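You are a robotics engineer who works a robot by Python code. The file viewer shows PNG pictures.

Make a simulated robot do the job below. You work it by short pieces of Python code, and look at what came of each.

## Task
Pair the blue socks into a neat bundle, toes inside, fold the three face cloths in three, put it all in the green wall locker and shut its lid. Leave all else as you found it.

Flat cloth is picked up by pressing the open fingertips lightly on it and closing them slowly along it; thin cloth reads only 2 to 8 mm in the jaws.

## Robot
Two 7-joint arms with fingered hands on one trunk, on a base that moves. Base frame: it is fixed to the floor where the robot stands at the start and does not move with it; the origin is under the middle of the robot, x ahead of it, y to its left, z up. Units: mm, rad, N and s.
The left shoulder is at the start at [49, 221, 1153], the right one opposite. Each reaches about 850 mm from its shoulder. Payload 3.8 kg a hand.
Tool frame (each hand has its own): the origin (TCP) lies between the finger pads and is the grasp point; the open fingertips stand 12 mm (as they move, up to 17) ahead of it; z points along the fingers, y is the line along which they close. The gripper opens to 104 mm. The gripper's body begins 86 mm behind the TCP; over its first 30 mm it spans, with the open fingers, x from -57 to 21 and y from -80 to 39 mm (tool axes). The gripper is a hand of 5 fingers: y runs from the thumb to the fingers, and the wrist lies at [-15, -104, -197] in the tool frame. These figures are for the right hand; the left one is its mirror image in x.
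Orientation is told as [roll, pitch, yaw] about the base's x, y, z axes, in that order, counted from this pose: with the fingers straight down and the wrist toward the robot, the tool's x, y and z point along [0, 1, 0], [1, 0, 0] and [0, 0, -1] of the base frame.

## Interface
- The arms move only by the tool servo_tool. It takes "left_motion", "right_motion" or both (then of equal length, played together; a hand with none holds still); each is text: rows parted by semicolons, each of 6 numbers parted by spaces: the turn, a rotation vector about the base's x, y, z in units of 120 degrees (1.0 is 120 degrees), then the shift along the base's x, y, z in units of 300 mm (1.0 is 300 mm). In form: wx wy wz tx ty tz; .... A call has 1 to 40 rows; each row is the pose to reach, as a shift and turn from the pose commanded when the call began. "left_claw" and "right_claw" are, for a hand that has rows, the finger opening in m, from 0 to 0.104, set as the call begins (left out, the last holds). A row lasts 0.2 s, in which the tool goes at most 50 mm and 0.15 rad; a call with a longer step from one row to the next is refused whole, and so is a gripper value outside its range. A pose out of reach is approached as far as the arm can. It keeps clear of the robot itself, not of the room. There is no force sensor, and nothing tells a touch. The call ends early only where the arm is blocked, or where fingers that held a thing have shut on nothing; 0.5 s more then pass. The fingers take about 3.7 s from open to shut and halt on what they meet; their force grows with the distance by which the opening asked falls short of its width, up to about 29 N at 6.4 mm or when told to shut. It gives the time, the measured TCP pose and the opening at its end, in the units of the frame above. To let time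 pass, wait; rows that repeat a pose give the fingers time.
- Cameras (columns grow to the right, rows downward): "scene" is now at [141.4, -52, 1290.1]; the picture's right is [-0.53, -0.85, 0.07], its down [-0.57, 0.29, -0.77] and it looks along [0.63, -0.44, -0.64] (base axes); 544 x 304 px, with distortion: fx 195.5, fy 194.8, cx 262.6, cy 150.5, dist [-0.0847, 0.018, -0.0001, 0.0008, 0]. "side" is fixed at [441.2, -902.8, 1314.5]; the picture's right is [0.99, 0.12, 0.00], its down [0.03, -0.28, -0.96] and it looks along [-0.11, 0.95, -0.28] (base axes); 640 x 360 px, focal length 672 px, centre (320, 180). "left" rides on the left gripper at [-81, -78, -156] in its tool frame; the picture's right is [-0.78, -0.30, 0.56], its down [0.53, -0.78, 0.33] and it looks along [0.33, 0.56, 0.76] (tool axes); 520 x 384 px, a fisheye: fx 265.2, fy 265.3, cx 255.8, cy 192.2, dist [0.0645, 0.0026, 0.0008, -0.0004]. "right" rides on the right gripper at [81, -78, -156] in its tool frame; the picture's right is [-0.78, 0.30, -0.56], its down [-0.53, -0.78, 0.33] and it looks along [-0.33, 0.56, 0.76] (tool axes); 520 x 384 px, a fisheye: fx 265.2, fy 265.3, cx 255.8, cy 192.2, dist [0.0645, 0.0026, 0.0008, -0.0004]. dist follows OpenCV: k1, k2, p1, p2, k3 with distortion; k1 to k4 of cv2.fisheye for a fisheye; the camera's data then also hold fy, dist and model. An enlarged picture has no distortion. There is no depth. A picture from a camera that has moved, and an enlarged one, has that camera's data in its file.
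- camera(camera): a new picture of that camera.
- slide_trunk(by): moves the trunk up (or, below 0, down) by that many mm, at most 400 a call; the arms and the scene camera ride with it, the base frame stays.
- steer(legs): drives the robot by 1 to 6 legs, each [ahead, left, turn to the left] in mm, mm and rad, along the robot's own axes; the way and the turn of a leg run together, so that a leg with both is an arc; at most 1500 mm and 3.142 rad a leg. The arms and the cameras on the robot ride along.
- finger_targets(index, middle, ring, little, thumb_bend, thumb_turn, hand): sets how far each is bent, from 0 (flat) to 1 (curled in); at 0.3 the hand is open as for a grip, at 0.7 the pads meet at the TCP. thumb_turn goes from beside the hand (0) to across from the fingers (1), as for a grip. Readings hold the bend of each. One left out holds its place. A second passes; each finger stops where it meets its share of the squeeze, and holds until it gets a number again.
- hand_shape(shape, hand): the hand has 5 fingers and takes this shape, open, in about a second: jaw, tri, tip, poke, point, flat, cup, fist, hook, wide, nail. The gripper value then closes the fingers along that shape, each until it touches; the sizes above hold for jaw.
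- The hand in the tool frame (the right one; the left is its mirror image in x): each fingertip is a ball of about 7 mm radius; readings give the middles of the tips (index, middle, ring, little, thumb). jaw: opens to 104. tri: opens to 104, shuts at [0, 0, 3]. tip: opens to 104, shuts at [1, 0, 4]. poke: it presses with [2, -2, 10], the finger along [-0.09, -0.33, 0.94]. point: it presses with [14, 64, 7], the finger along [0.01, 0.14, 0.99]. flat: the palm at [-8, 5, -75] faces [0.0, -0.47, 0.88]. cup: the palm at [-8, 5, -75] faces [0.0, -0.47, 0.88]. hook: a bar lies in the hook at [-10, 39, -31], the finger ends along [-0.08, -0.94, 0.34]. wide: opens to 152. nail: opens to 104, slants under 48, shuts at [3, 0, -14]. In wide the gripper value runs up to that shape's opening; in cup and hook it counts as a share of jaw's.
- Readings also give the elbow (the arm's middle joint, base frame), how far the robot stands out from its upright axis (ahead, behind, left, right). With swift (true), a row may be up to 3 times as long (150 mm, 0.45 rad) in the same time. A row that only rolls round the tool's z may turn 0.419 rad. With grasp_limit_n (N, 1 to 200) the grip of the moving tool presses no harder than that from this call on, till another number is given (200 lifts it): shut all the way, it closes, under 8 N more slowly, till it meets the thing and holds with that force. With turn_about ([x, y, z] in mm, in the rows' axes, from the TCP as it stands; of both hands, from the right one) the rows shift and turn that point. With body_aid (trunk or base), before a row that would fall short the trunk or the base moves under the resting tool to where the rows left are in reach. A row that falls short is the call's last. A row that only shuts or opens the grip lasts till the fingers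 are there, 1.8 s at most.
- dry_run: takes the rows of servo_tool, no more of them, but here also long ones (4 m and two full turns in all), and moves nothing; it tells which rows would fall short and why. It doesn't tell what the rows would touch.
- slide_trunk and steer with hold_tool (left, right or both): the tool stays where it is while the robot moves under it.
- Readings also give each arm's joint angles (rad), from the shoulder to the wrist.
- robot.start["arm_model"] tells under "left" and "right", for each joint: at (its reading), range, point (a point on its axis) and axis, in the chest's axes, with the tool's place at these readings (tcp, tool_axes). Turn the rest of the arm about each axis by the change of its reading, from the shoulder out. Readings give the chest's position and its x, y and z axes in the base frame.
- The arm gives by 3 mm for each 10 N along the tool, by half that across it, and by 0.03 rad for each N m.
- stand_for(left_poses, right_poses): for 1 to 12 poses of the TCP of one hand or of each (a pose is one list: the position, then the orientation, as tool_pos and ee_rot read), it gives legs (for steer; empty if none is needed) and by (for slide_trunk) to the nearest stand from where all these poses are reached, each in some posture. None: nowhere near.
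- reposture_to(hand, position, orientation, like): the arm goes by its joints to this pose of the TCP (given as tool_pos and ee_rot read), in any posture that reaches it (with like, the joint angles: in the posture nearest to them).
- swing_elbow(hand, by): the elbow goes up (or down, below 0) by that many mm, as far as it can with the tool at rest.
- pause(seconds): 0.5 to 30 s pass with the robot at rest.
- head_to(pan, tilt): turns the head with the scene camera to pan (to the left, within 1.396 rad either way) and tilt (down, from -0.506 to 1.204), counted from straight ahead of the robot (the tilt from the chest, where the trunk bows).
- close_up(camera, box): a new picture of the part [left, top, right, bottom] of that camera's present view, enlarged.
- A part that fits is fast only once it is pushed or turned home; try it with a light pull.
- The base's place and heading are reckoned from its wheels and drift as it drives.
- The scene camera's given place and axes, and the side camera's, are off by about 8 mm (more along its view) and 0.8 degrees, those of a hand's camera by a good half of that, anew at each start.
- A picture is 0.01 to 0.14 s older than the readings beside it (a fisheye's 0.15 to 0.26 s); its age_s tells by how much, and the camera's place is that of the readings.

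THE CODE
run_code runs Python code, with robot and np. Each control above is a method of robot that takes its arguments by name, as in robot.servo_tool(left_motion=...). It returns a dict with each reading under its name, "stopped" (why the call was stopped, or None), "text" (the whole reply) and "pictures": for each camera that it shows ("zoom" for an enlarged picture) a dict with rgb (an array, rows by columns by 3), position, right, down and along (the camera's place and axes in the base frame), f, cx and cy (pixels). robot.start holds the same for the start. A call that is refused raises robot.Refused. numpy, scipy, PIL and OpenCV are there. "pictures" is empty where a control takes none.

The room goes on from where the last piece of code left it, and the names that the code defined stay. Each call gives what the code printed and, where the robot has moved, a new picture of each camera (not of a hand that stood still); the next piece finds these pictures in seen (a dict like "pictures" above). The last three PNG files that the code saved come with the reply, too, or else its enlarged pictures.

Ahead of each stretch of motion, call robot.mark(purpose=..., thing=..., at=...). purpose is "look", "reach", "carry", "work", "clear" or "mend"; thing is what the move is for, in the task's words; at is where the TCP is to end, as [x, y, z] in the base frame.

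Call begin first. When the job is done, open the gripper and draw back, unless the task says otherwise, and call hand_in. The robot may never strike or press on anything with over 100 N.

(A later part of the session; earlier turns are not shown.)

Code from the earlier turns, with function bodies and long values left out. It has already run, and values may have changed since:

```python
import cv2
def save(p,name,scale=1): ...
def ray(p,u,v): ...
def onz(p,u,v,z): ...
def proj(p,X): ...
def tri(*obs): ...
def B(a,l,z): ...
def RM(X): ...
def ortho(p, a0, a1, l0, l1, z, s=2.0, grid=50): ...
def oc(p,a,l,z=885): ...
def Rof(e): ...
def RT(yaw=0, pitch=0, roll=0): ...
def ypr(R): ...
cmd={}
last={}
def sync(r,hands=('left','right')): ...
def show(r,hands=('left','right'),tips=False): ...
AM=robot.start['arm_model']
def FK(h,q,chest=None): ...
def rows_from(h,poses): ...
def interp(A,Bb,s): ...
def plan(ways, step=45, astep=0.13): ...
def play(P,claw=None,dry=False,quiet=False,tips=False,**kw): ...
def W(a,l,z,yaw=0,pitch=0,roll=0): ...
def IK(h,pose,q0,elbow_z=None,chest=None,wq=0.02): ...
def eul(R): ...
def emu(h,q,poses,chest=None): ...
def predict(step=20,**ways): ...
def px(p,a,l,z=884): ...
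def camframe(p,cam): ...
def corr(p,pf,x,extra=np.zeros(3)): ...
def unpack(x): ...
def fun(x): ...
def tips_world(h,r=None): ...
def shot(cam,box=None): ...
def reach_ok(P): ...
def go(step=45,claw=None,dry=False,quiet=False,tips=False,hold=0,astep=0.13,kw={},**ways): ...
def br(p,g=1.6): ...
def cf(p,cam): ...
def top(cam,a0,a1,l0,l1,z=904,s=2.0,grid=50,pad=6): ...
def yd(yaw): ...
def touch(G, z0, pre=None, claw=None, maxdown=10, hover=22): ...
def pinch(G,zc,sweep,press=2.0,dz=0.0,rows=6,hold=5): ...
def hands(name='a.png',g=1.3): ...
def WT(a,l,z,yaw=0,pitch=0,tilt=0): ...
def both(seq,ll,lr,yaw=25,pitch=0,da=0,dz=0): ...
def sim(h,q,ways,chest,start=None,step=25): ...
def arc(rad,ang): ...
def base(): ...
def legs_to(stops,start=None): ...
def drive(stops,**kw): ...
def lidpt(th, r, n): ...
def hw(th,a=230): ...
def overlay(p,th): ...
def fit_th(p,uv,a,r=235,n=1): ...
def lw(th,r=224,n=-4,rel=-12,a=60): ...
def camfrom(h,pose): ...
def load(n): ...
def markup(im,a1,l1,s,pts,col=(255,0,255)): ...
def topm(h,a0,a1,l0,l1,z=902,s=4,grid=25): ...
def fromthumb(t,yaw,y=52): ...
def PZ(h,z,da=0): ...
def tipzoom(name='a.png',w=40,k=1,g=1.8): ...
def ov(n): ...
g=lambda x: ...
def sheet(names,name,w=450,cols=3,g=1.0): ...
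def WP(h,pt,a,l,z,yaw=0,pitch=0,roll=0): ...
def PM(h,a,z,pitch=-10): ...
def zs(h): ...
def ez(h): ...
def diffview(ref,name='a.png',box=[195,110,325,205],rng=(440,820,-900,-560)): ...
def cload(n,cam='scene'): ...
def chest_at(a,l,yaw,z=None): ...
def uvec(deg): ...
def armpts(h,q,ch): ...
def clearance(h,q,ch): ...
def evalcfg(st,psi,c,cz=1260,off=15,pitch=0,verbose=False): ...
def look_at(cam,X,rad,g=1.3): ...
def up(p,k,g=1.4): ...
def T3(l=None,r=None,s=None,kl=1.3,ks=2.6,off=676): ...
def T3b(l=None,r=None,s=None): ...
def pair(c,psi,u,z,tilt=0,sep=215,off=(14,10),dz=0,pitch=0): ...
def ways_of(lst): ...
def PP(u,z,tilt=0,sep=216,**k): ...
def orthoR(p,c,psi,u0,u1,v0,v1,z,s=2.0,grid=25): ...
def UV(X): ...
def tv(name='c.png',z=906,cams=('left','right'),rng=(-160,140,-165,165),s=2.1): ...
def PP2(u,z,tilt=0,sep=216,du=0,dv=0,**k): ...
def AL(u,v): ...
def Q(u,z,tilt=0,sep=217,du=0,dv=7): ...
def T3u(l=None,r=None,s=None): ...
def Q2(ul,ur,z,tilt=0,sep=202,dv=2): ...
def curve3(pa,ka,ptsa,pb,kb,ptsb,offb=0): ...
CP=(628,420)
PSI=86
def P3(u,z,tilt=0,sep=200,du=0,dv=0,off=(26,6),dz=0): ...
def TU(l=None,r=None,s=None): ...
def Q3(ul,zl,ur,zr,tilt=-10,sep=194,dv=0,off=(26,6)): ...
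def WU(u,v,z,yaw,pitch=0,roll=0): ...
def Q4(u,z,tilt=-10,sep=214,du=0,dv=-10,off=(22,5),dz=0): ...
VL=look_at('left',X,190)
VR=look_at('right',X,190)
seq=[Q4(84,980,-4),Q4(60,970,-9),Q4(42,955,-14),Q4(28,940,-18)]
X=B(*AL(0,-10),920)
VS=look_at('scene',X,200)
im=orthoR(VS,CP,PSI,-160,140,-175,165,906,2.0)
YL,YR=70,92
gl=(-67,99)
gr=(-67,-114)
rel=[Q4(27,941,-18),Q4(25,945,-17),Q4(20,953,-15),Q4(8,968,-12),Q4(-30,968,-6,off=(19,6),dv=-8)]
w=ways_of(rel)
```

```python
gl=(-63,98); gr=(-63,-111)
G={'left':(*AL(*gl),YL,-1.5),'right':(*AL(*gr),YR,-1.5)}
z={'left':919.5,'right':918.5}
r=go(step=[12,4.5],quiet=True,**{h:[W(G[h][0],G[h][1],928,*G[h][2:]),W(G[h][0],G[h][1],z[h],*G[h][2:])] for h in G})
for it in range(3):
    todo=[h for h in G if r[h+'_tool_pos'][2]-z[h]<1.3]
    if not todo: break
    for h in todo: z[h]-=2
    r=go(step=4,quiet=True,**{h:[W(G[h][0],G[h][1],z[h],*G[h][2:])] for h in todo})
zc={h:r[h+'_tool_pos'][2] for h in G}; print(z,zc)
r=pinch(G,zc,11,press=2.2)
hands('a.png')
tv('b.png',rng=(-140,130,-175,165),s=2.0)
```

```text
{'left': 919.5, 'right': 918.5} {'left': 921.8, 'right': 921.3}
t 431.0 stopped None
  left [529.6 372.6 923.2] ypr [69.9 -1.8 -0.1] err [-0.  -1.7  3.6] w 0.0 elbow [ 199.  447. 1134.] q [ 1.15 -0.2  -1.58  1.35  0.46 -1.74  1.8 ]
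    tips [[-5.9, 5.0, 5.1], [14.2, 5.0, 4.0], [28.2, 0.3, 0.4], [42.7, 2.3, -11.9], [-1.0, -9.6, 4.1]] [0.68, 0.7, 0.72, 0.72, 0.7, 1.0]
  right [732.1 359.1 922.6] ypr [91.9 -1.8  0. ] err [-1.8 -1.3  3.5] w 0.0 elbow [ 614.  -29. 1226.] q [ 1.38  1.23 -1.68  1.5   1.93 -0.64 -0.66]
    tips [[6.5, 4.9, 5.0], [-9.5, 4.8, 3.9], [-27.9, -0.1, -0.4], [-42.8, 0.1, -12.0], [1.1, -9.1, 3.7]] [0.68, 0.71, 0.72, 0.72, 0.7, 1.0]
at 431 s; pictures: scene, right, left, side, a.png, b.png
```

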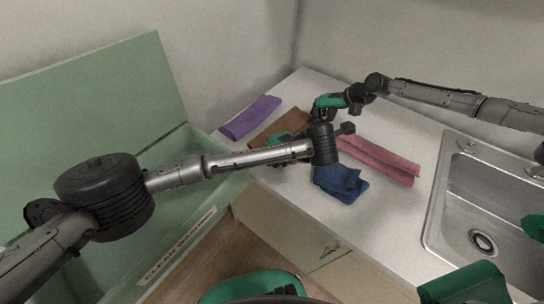

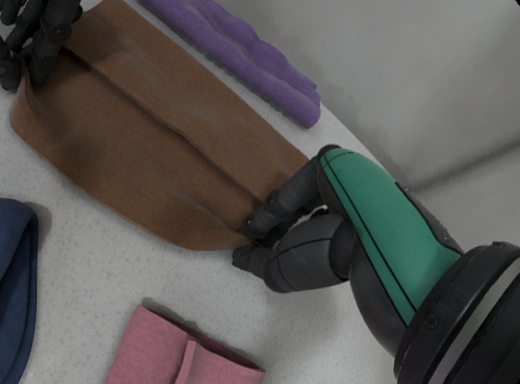

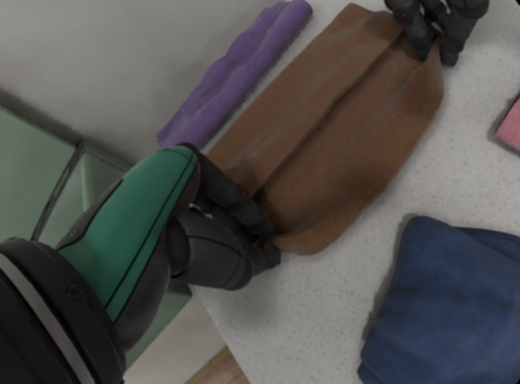

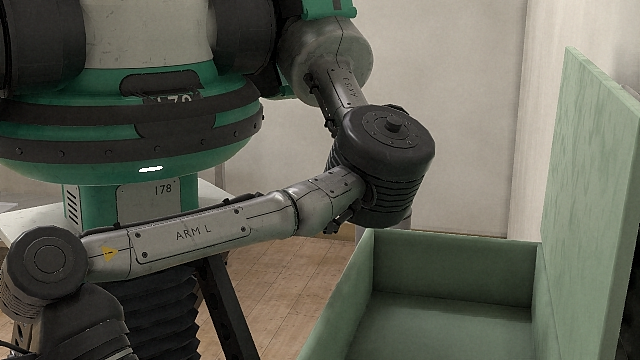

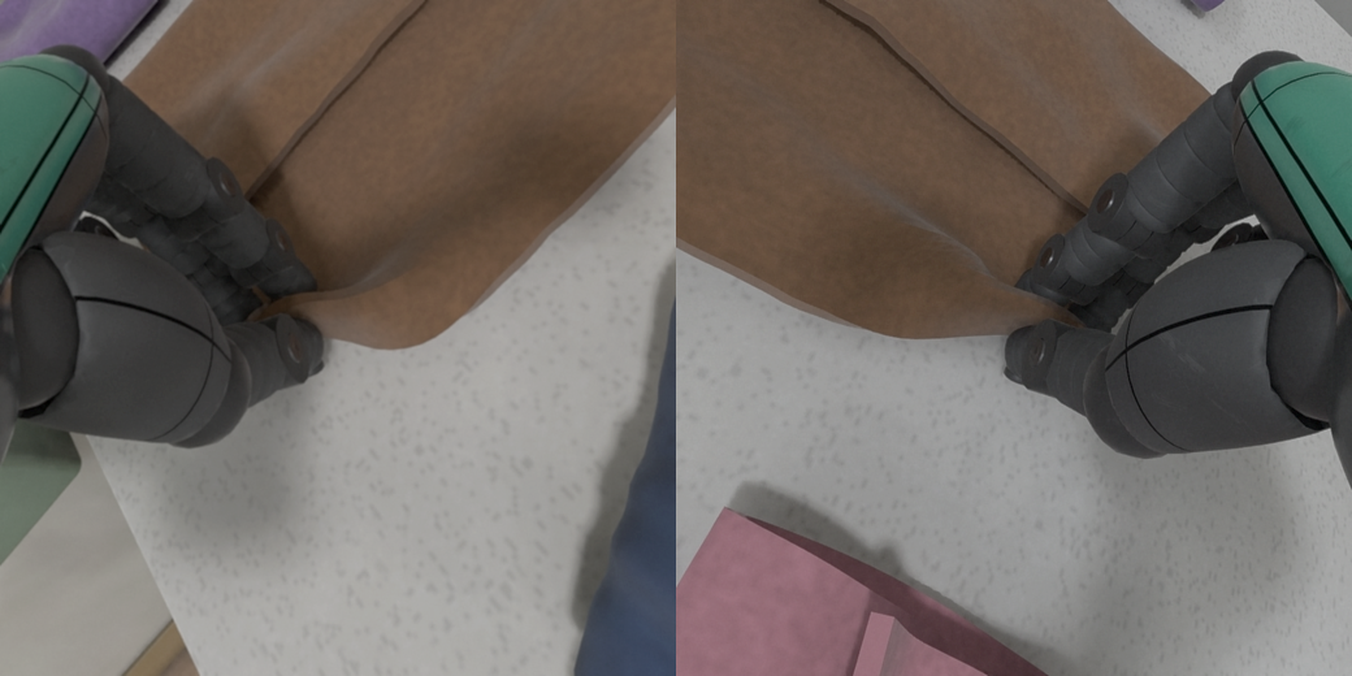

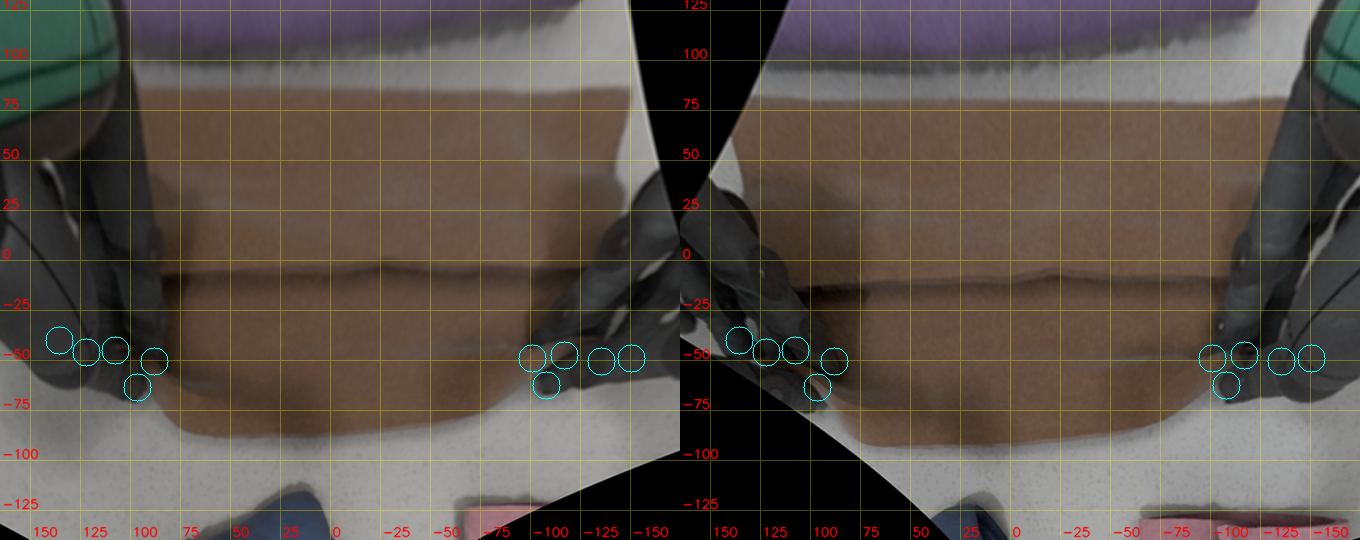

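```python
print(UV(cmd['left'][0]),UV(cmd['right'][0]))
def Q5(u,z,tilt=0,sep=206,dv=-7): return PP2(u,z,tilt,sep,0,dv,off=(16,6))
seq=[Q5(-52,930,-1,205),Q5(-46,948,2,206),Q5(-30,962,6,207),Q5(-8,964,11,207),Q5(8,956,15,207),Q5(16,948,17,207)]
w=ways_of(seq); predict(**w)
robot.mark(purpose='work',thing='brown face cloth (second fold)',at=list(seq[-1]['right'][0]))
r=go(step=[7,11,12,12,10,9],tips=True,**w)
tv('a.png',rng=(-120,130,-175,165),s=2.0)
X=B(*AL(10,-10),920)
VL=look_at('left',X,170); VR=look_at('right',X,170); VS=look_at('scene',X,170)
save(np.hstack([up(VL,1.3),up(VR,1.3)]),'b.png'); save(up(VS,2.4),'c.png')
```

```text
[-52.4  95.  919.6] [ -52.1 -109.9  919.1]
left end q [ 1.17 -0.04 -1.32  1.29  0.71 -1.6   1.54] elbow [ 168.  489. 1141.] min z 1137.0 l range 449.0 489.0 max q2 -0.04 q6 -1.75 q4 1.39
right end q [ 1.52  0.79 -1.72  1.05  1.82 -1.05 -0.49] elbow [ 613.  101. 1235.] min z 1228.0 l range -27.0 101.0 max q2 1.22 q6 -1.05 q4 1.49
t 433.8 stopped None
  left [533.3 441.2 948.2] ypr [69.3 16.2 -4.8] err [ 0.4 -1.5  0.2] w 0.0 elbow [ 172.  503. 1173.] q [ 1.31 -0.01 -1.48  1.3   0.89 -1.51  1.63]
    tips [[-5.9, 5.0, 5.1], [6.7, 4.9, 4.9], [28.2, 0.3, 0.4], [42.7, 2.3, -11.9], [-1.9, -10.3, 3.9]] [0.68, 0.7, 0.72, 0.72, 0.7, 1.0]
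  right [737.8 428.  948. ] ypr [92.3 16.8  1.9] err [-1.5 -0.2  0. ] w 0.0 elbow [ 614.   98. 1234.] q [ 1.52  0.8  -1.7   1.07  1.8  -1.06 -0.47]
    tips [[5.8, 6.1, 4.9], [-9.5, 4.8, 3.9], [-27.9, -0.1, -0.4], [-42.8, 0.1, -12.0], [1.1, -9.1, 3.7]] [0.67, 0.71, 0.72, 0.72, 0.71, 1.0]
at 434 s; pictures: scene, right, left, side, a.png, b.png, c.png
```

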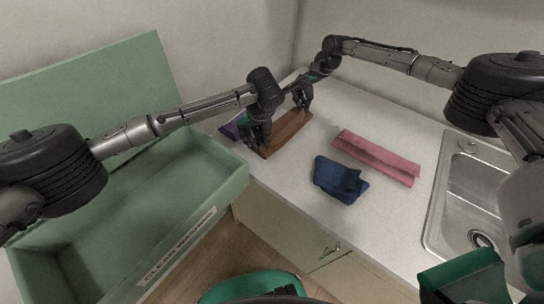

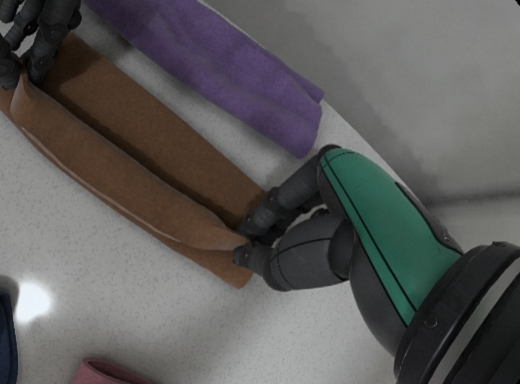

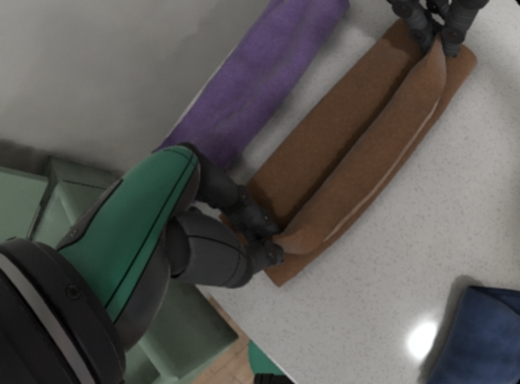

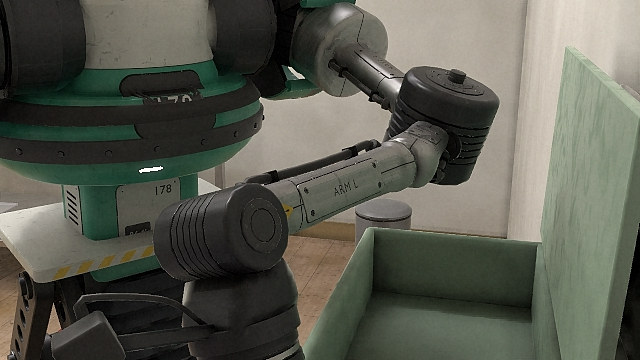

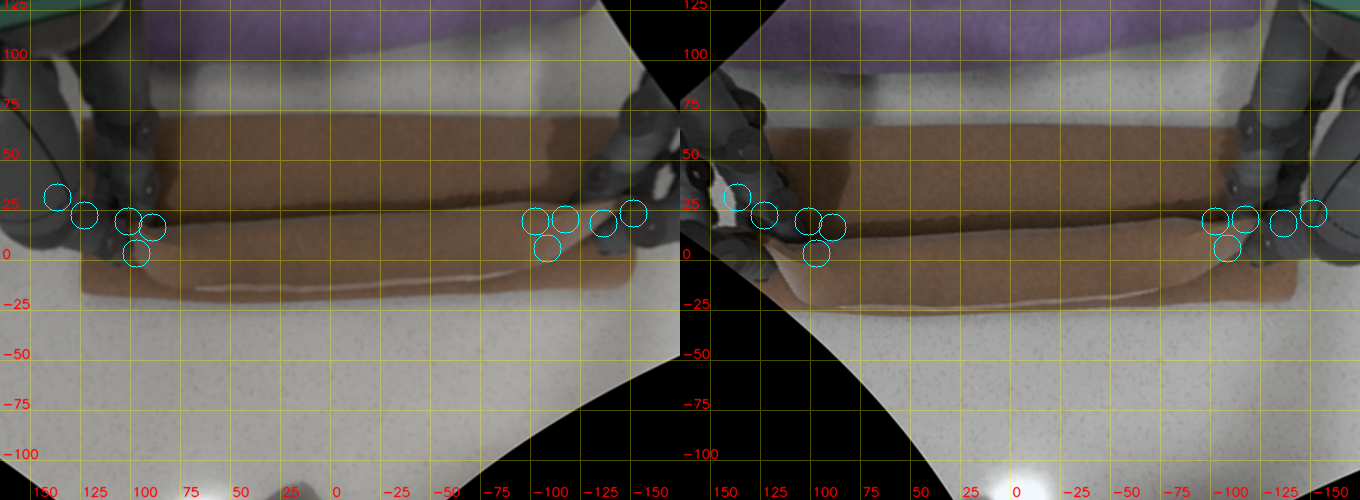

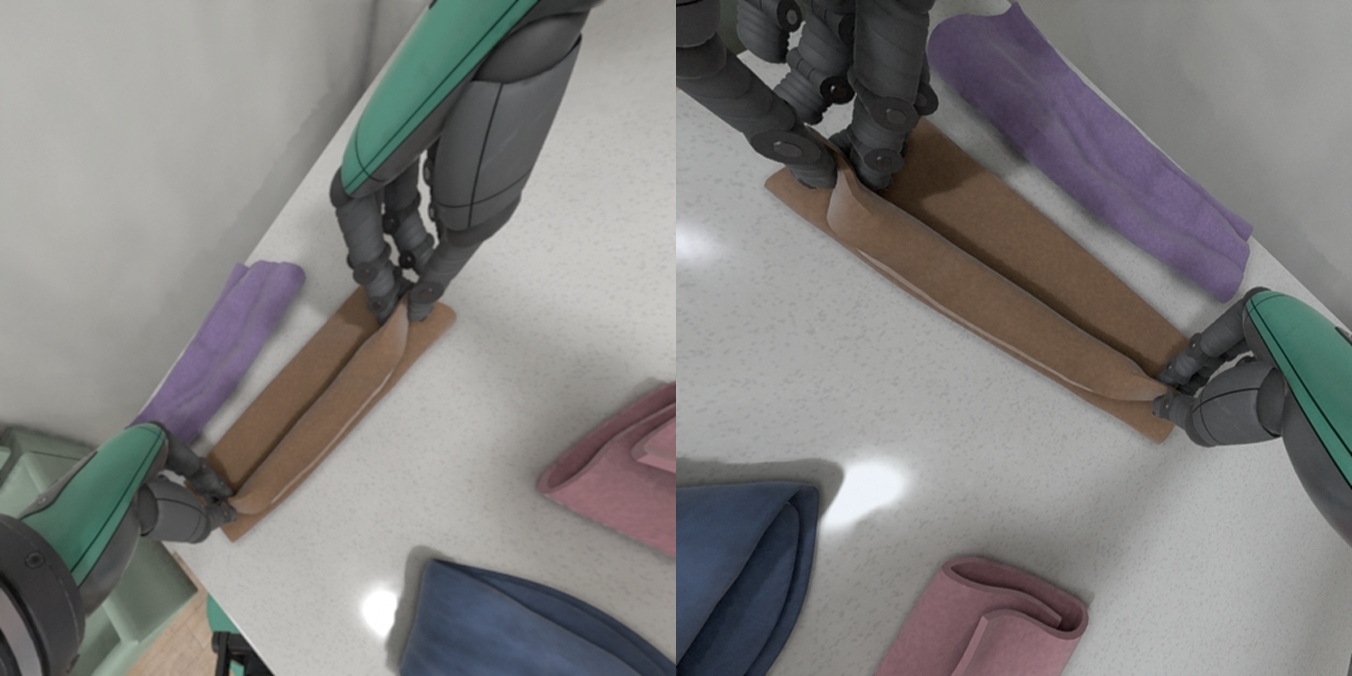

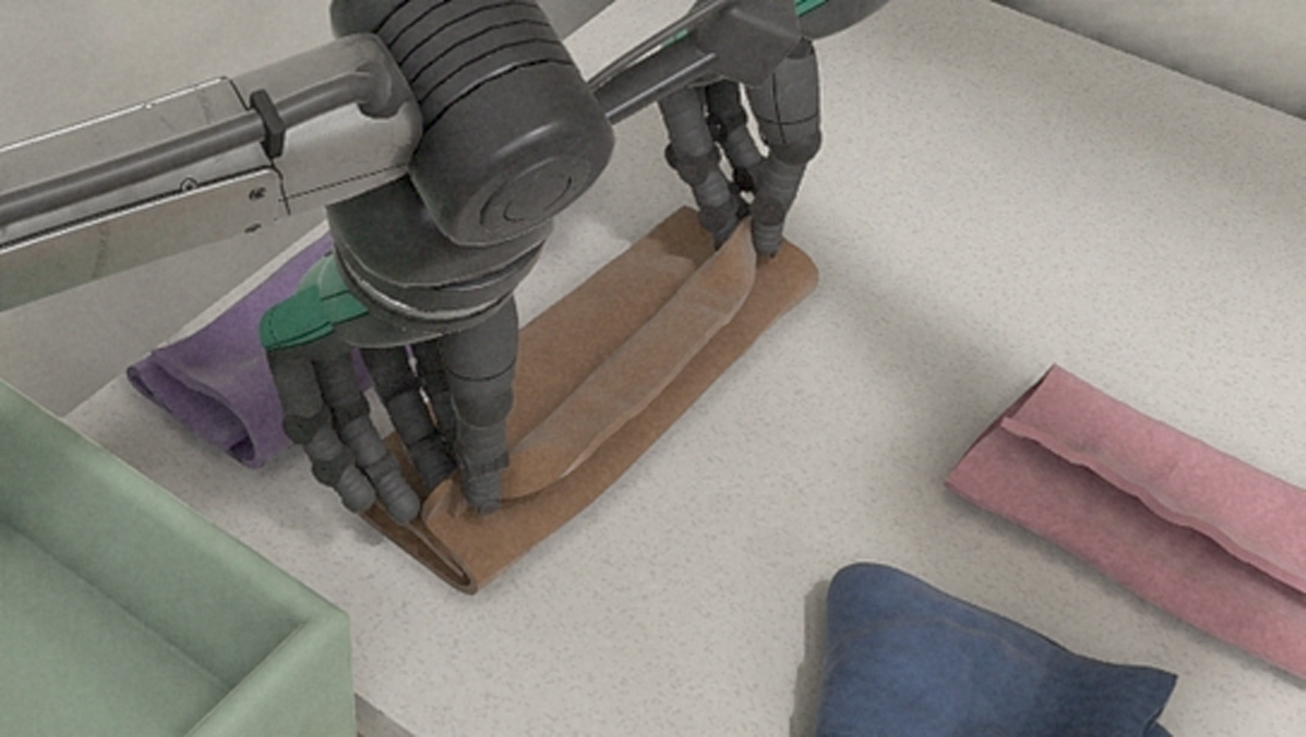

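```python
rel=[Q5(18,948,20,207),Q5(21,950,23,207),Q5(26,956,23,206),Q5(33,968,18,200),Q5(36,985,10,190)]
w=ways_of(rel); predict(**w)
robot.mark(purpose='clear',thing='brown face cloth (let go)',at=list(rel[-1]['right'][0]))
r=go(step=[1,1.3,3,6,10],claw=56,tips=True,**w)
tv('a.png',rng=(-80,130,-175,165),s=2.0)
X=B(*AL(20,-10),920)
VL=look_at('left',X,170); VR=look_at('right',X,170); VS=look_at('scene',X,170)
save(np.hstack([up(VL,1.3),up(VR,1.3)]),'b.png'); save(up(VS,2.4),'c.png')
```

```text
left end q [ 1.39 -0.04 -1.49  1.28  0.85 -1.57  1.62] elbow [ 181.  503. 1197.] min z 1171.0 l range 503.0 508.0 max q2 0.01 q6 -1.57 q4 1.28
right end q [ 1.56  0.85 -1.67  1.16  1.81 -1.   -0.44] elbow [ 618.   84. 1243.] min z 1234.0 l range 84.0 138.0 max q2 0.85 q6 -1.18 q4 1.16
t 437.1 stopped None
  left [543.3 460.5 985.8] ypr [69.6  9.7 -3. ] err [ 0.6 -1.5  0.8] w 55.9 elbow [ 181.  503. 1194.] q [ 1.39 -0.04 -1.48  1.29  0.84 -1.57  1.62]
    tips [[-6.2, 35.6, 4.1], [10.3, 35.8, 4.5], [28.9, 35.1, -0.4], [42.7, 37.6, -11.7], [-0.1, -35.9, 3.3]] [0.49, 0.48, 0.49, 0.48, 0.49, 1.0]
  right [731.3 447.7 984.6] ypr [92.1 10.1  0.9] err [-0.9 -1.1 -0.4] w 55.1 elbow [ 619.   82. 1246.] q [ 1.58  0.86 -1.7   1.18  1.82 -0.99 -0.44]
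    tips [[5.8, 34.8, 3.9], [-11.7, 35.1, 4.0], [-27.0, 34.9, 0.2], [-42.3, 37.6, -11.7], [0.8, -36.1, 2.9]] [0.49, 0.48, 0.49, 0.49, 0.49, 1.0]
at 437 s; pictures: scene, right, left, side, a.png, b.png, c.png
```

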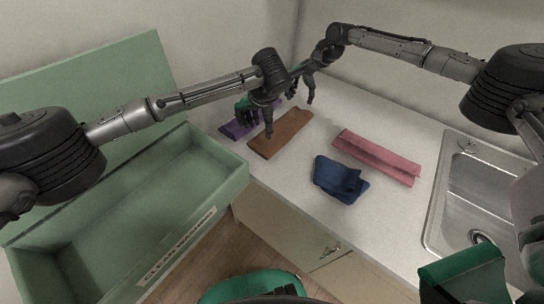

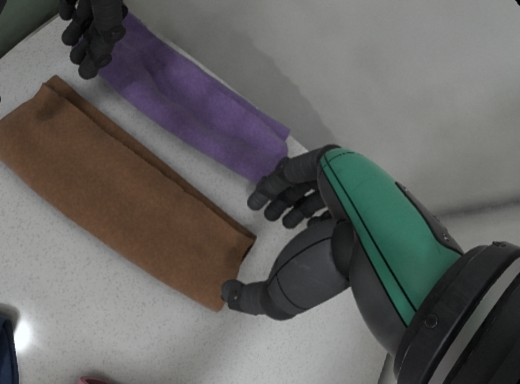

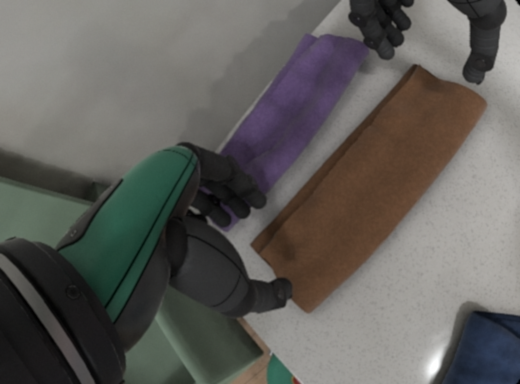

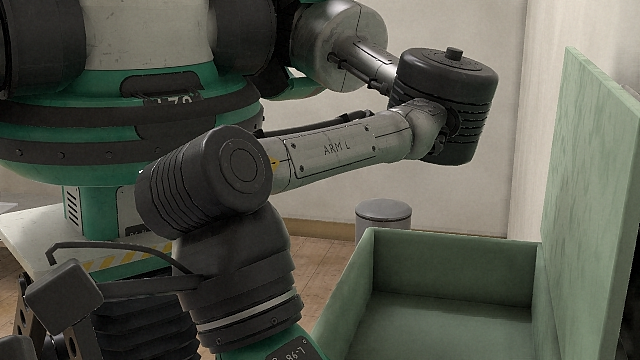

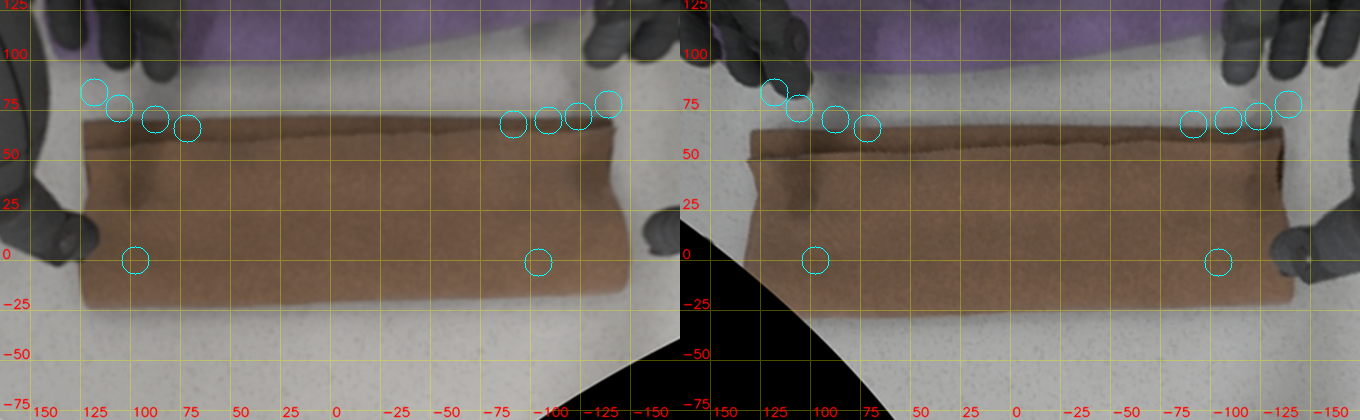

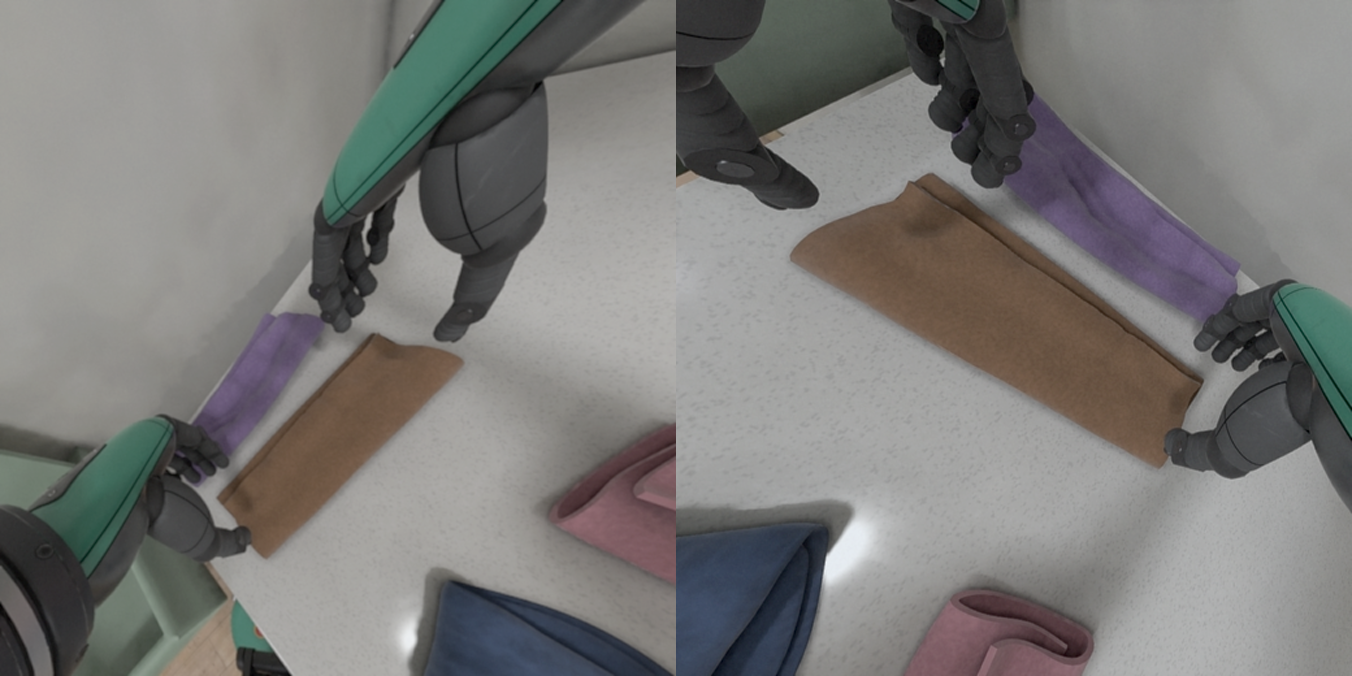

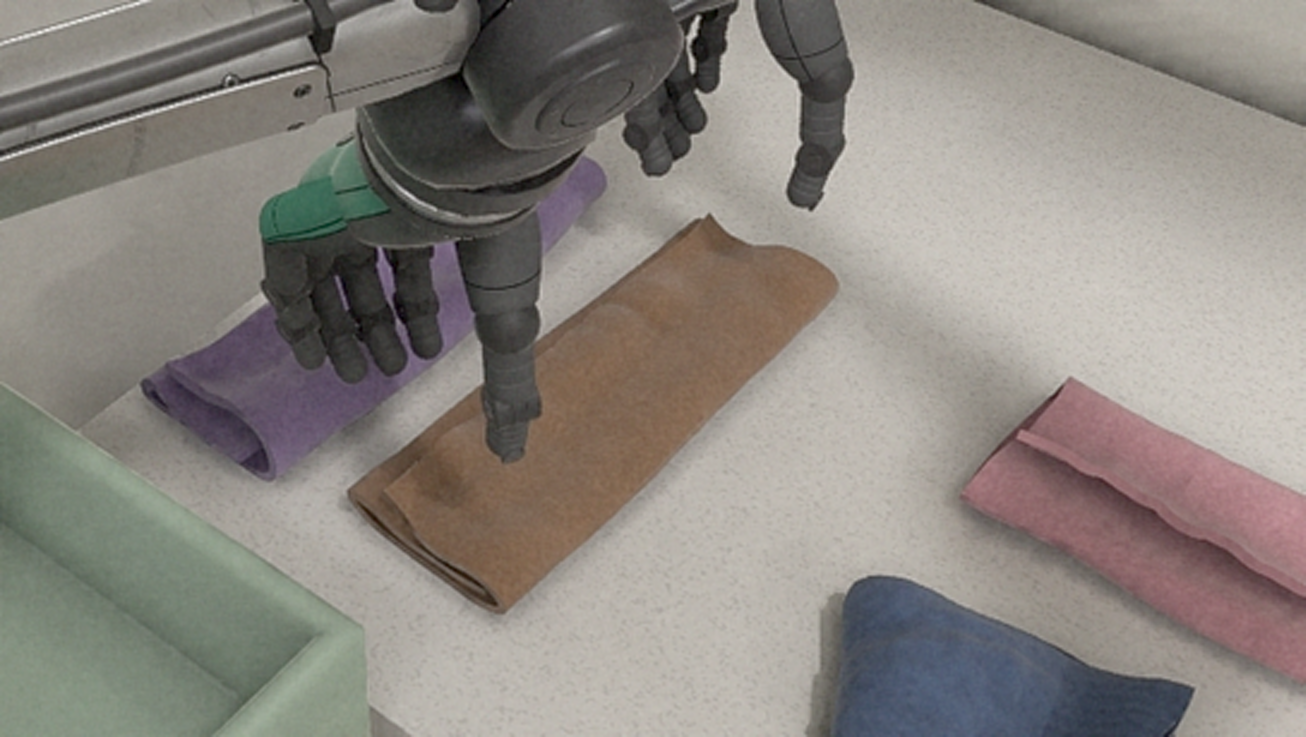

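```python
X=B(740,280,915)
VL=look_at('left',X,90); VR=look_at('right',X,90); VS=look_at('scene',B(740,165,915),150)
save(np.hstack([up(VL,1.3),up(VR,1.3)]) if VL['rgb'].shape[0]==VR['rgb'].shape[0] else up(VR,1.3),'a.png'); save(up(VS,2.4),'b.png')
print(VL['rgb'].shape,VR['rgb'].shape)
p=look_at('scene',B(650,170,915),260)
save(br({'rgb':ortho(p,490,830,0,340,920,2.6,25)},1.3),'c.png')
```

```text
(520, 520, 3) (520, 520, 3)
at 437 s; pictures: a.png, b.png, c.png
```

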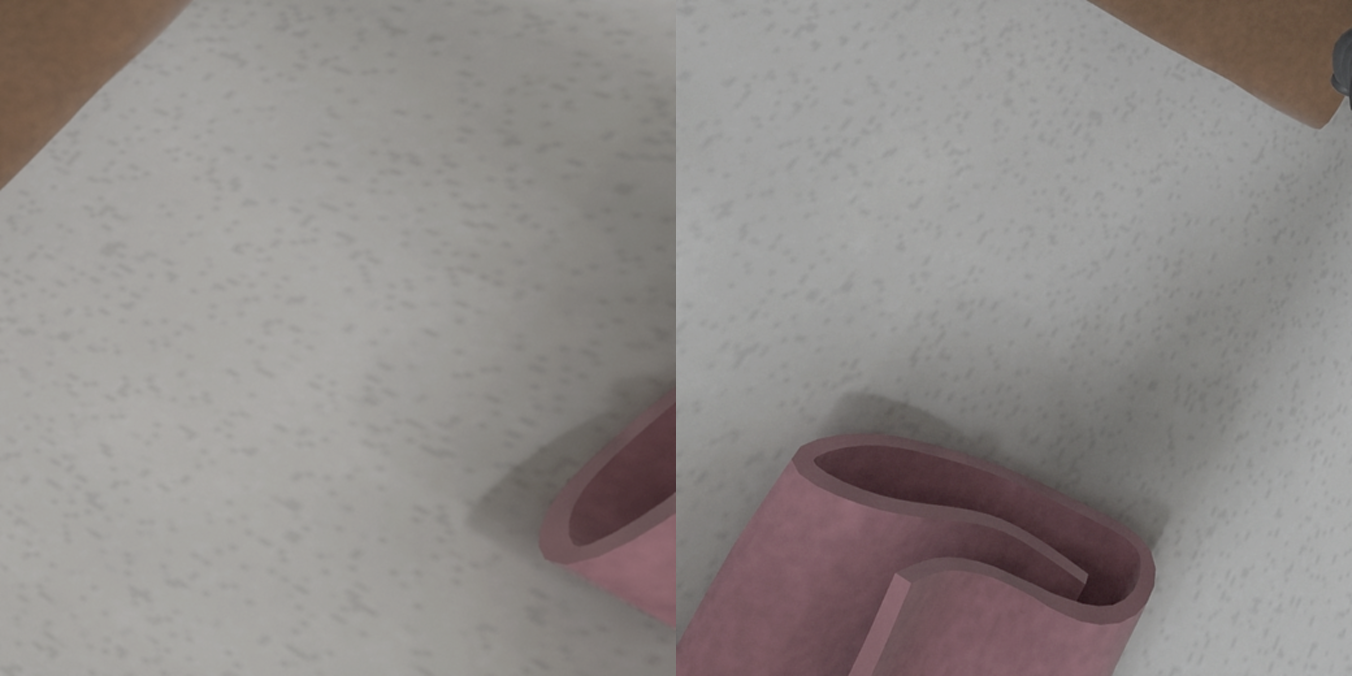

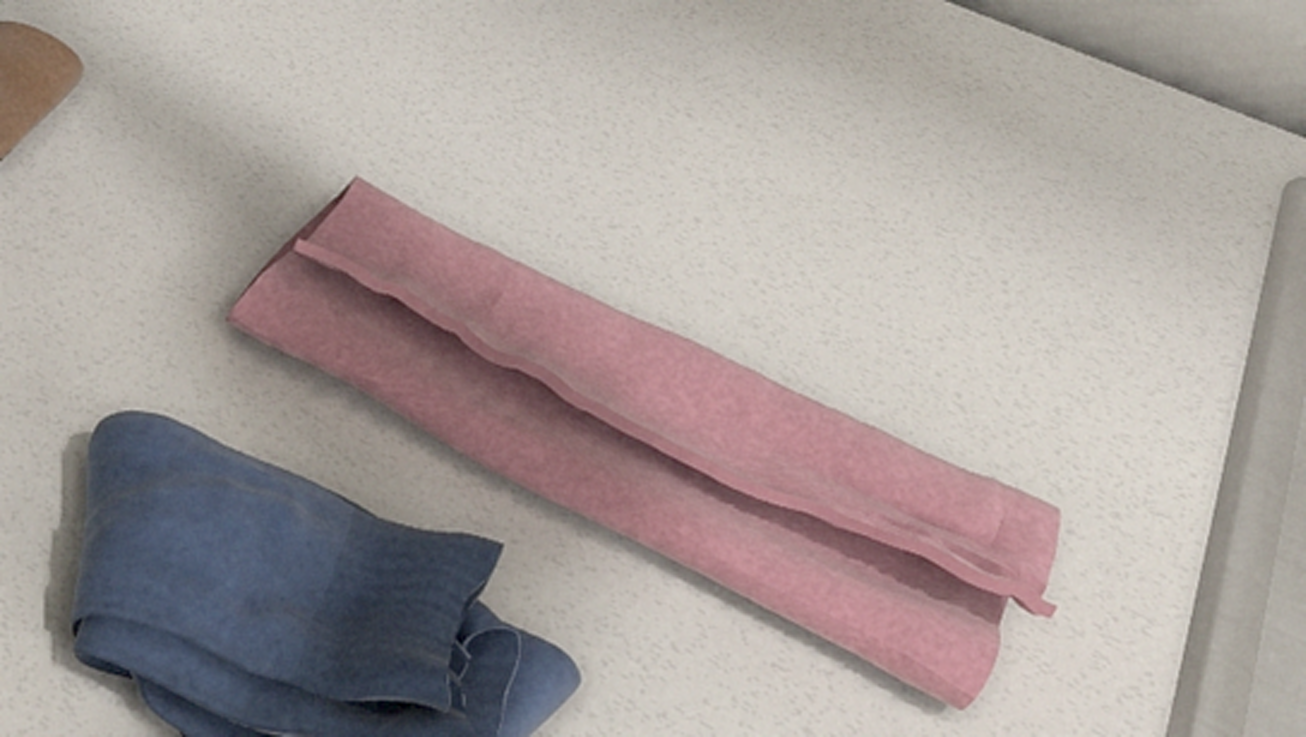

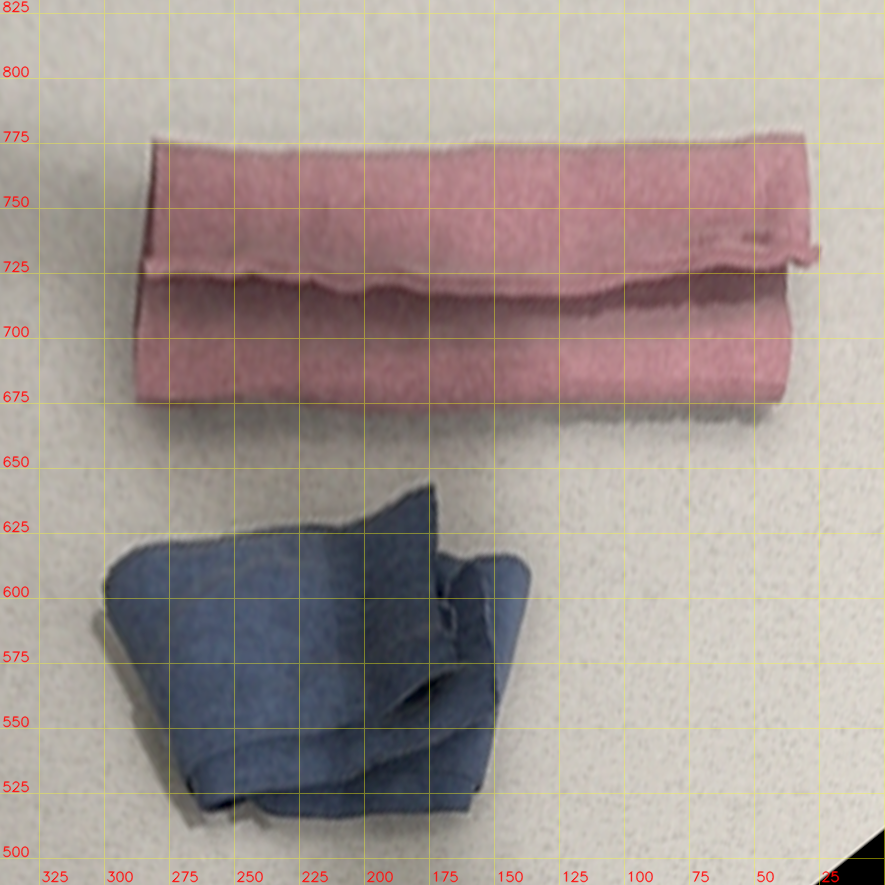

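```python
ims=[]
for c in ('left','right','scene'):
    p=shot(c) if c!='scene' else look_at('scene',B(630,520,910),220)
    ims.append(ortho(p,470,800,380,650,912,1.65,25))
save(br({'rgb':np.hstack(ims)},1.3),'a.png')
print(last['chest position'],last['stands out'],base())
print(AM['right']['range'])
```

```text
[118.6, -145.9, 1258.9] [670.0, 380.0, 320.0, 490.0] (np.float64(142.88363843182617), np.float64(152.1782043148202), np.float64(52.71211715203573))
[[-1.15192, 2.96706], [-0.40143, 2.56563], [-2.56563, 2.56563], [0.03491, 2.51327], [-2.86234, 2.86234], [-2.00713, 2.00713], [-3.00197, 3.00197]]
at 437 s; pictures: a.png
```

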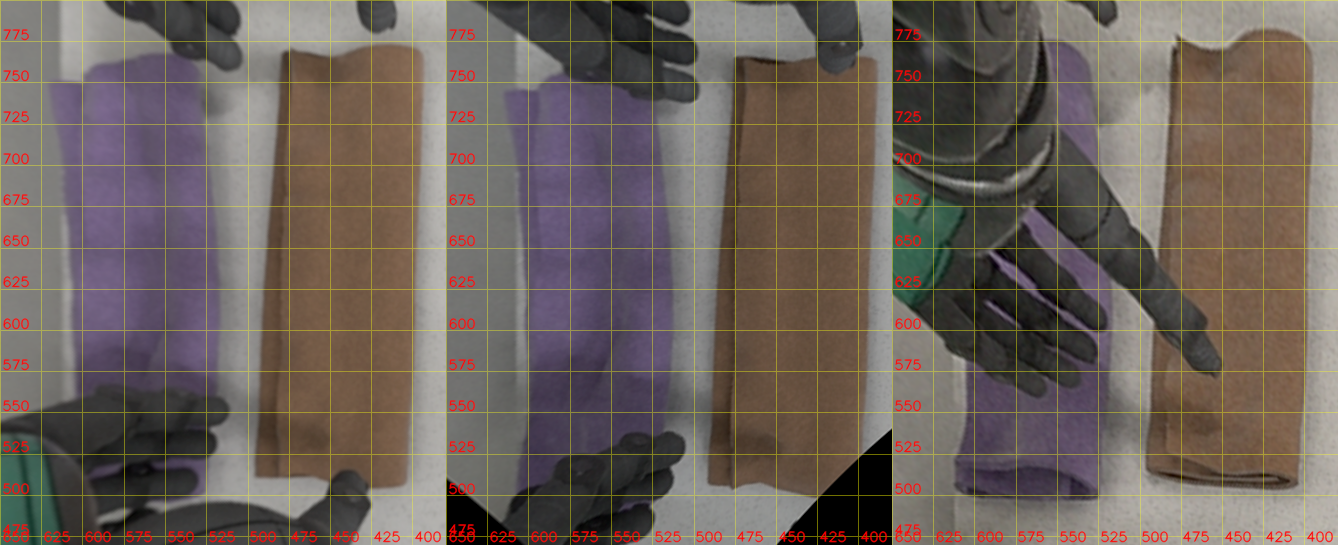

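```python
ql0=np.array(last['left_joint angles']); qr0=np.array(last['right_joint angles'])
tasks={'purple':{'left':W(542,560,922,78),'right':W(700,567,922,93)},
       'brown':{'left':W(547,446,922,75),'right':W(705,436,922,90)},
       'lock_lo':{'left':W(200,512,922,82),'right':W(358,512,922,92)},
       'lock_hi':{'left':W(200,512,1065,82),'right':W(358,512,1065,92)}}
def margin(h,q):
    rng=np.array(AM[h]['range']); return np.minimum(q-rng[:,0],rng[:,1]-q).min()
def evalstand(a,l,y,z=None,names=None,verbose=True):
    ch=chest_at(a,l,y,z); out=[]
    for n in (names or tasks):
        for h,q0 in (('left',ql0),('right',qr0)):
            if h not in tasks[n]: continue
            q,e,el=IK(h,tasks[n][h],q0,chest=ch,wq=0.5)
            out.append((n,h,e,margin(h,q),clearance(h,q,ch),el,q))
            if verbose: print('  ',n,h,'err %.1f marg %.2f clr %.0f'%out[-1][2:5],el.round(),q.round(2))
    return out
print('here'); evalstand(*base(),names=['purple','brown'])
for s in [(135,120,65),(130,90,70),(125,60,75),(120,100,78),(130,130,72)]:
    print(s); evalstand(*s)
```

```text
here
   purple left err 0.0 marg 0.34 clr 39 [ 183.  494. 1177.] [ 1.34 -0.06 -1.61  1.03  0.69 -1.44  1.65]
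   purple right err 0.0 marg 0.74 clr 117 [ 580.  176. 1197.] [ 1.39  0.5  -1.6   0.78  1.89 -0.76 -0.6 ]
   brown left err 0.0 marg 0.23 clr 42 [ 203.  468. 1170.] [ 1.31 -0.17 -1.65  1.18  0.67 -1.58  1.81]
   brown right err 0.0 marg 0.84 clr 224 [ 621.   35. 1222.] [ 1.44  1.01 -1.72  1.42  1.75 -0.64 -0.37]
(135, 120, 65)
   purple left err 12.1 marg 0.01 clr 27 [ 171.  396. 1179.] [ 1.31 -0.39 -1.57  0.62  0.66 -1.21  1.42]
   purple right err 0.0 marg 0.90 clr 117 [ 604.  168. 1206.] [ 1.4   0.79 -1.63  0.93  1.89 -0.71 -0.51]
   brown left err 9.1 marg 0.01 clr 32 [ 168.  390. 1160.] [ 1.23 -0.39 -1.57  0.93  0.54 -1.43  1.59]
   brown right err 0.0 marg 0.80 clr 224 [ 635.   34. 1233.] [ 1.45  1.26 -1.76  1.5   1.74 -0.59 -0.31]
   lock_lo left err 0.0 marg 0.26 clr -33 [-141.  501. 1177.] [ 1.27  0.79 -1.71  2.25  0.51 -1.59  1.83]
   lock_lo right err 0.0 marg 0.53 clr -33 [ 594.  164. 1163.] [ 1.19  0.75 -1.53  1.98  0.68 -1.04  0.94]
   lock_hi left err 0.0 marg 0.15 clr 108 [-141.  511. 1223.] [ 1.44  0.81 -1.39  2.36  0.88 -1.83  1.71]
   lock_hi right err 0.0 marg 0.43 clr 110 [ 607.  173. 1257.] [ 1.61  0.79 -1.55  2.09  1.07 -1.17  0.93]
(130, 90, 70)
   purple left err 36.6 marg 0.01 clr 3 [ 141.  368. 1177.] [ 1.3  -0.39 -1.57  0.63  0.64 -1.09  1.38]
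   purple right err 0.0 marg 0.82 clr 117 [ 598.  170. 1205.] [ 1.38  0.82 -1.62  0.86  1.92 -0.72 -0.54]
   brown left err 27.2 marg 0.01 clr 14 [ 139.  362. 1160.] [ 1.23 -0.39 -1.57  0.93  0.54 -1.31  1.53]
   brown right err 0.0 marg 0.80 clr 224 [ 636.   35. 1235.] [ 1.45  1.31 -1.77  1.47  1.76 -0.58 -0.31]
   lock_lo left err 0.0 marg 0.41 clr -33 [-151.  455. 1177.] [ 1.29  0.7  -1.68  2.1   0.55 -1.51  1.72]
   lock_lo right err 0.0 marg 0.58 clr -33 [ 592.  164. 1171.] [ 1.22  0.8  -1.53  1.94  0.7  -1.01  0.95]
   lock_hi left err 0.0 marg 0.27 clr 110 [-152.  464. 1224.] [ 1.46  0.72 -1.4   2.21  0.86 -1.74  1.59]
   lock_hi right err 0.0 marg 0.47 clr 110 [ 603.  169. 1259.] [ 1.62  0.84 -1.56  2.04  1.08 -1.15  0.92]
(125, 60, 75)
   purple left err 63.4 marg 0.01 clr -21 [ 112.  336. 1174.] [ 1.29 -0.39 -1.57  0.65  0.61 -0.97  1.35]
   purple right err 0.0 marg 0.73 clr 117 [ 588.  174. 1204.] [ 1.37  0.84 -1.59  0.77  1.96 -0.73 -0.58]
   brown left err 47.7 marg 0.01 clr -7 [ 110.  331. 1158.] [ 1.22 -0.39 -1.57  0.92  0.52 -1.18  1.47]
   brown right err 0.0 marg 0.79 clr 224 [ 635.   36. 1237.] [ 1.45  1.36 -1.77  1.43  1.79 -0.58 -0.32]
   lock_lo left err 0.0 marg 0.57 clr -33 [-154.  409. 1177.] [ 1.31  0.58 -1.67  1.94  0.58 -1.42  1.62]
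   lock_lo right err 0.0 marg 0.62 clr -33 [ 588.  163. 1180.] [ 1.24  0.86 -1.54  1.89  0.73 -0.98  0.96]
   lock_hi left err 0.0 marg 0.36 clr 110 [-157.  418. 1226.] [ 1.47  0.6  -1.42  2.04  0.85 -1.65  1.48]
   lock_hi right err 0.0 marg 0.52 clr 110 [ 599.  165. 1261.] [ 1.63  0.9  -1.57  1.99  1.09 -1.14  0.9 ]
(120, 100, 78)
   purple left err 69.1 marg 0.01 clr -27 [  91.  372. 1165.] [ 1.25 -0.39 -1.57  0.8   0.56 -1.02  1.41]
   purple right err 0.0 marg 0.89 clr 117 [ 614.  168. 1220.] [ 1.39  1.12 -1.67  1.08  1.93 -0.65 -0.49]
   brown left err 60.4 marg 0.01 clr -19 [  90.  363. 1143.] [ 1.16 -0.39 -1.57  1.06  0.45 -1.22  1.51]
   brown right err 0.0 marg 0.75 clr 224 [ 630.   41. 1246.] [ 1.46  1.57 -1.81  1.57  1.8  -0.55 -0.36]
   lock_lo left err 0.0 marg 0.52 clr -33 [-153.  439. 1173.] [ 1.31  0.5  -1.7   2.    0.56 -1.48  1.68]
   lock_lo right err 0.0 marg 0.42 clr -33 [ 604.  180. 1189.] [ 1.2   1.04 -1.55  2.09  0.66 -1.    1.05]
   lock_hi left err 0.0 marg 0.30 clr 110 [-154.  450. 1224.] [ 1.48  0.51 -1.43  2.1   0.85 -1.71  1.55]
   lock_hi right err 0.0 marg 0.32 clr 110 [ 613.  179. 1259.] [ 1.62  1.1  -1.56  2.2   1.07 -1.17  0.96]
(130, 130, 72)
   purple left err 37.2 marg 0.01 clr 2 [ 131.  405. 1170.] [ 1.27 -0.39 -1.57  0.77  0.59 -1.17  1.45]
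   purple right err 0.0 marg 0.88 clr 117 [ 624.  165. 1219.] [ 1.41  1.05 -1.69  1.14  1.87 -0.65 -0.44]
   brown left err 35.6 marg 0.01 clr 6 [ 128.  396. 1147.] [ 1.17 -0.39 -1.57  1.05  0.48 -1.36  1.57]
   brown right err 0.0 marg 0.77 clr 224 [ 635.   38. 1243.] [ 1.46  1.5  -1.8   1.62  1.75 -0.56 -0.33]
   lock_lo left err 0.0 marg 0.34 clr -33 [-145.  489. 1172.] [ 1.29  0.63 -1.72  2.17  0.52 -1.58  1.8 ]
   lock_lo right err 0.0 marg 0.40 clr -33 [ 608.  181. 1176.] [ 1.17  0.95 -1.53  2.12  0.63 -1.04  1.03]
   lock_hi left err 0.0 marg 0.20 clr 110 [-144.  500. 1221.] [ 1.45  0.64 -1.41  2.28  0.86 -1.81  1.67]
   lock_hi right err 0.0 marg 0.29 clr 110 [ 619.  186. 1257.] [ 1.61  1.   -1.55  2.23  1.05 -1.19  0.98]
at 437 s; pictures: none, as the robot has not moved
```

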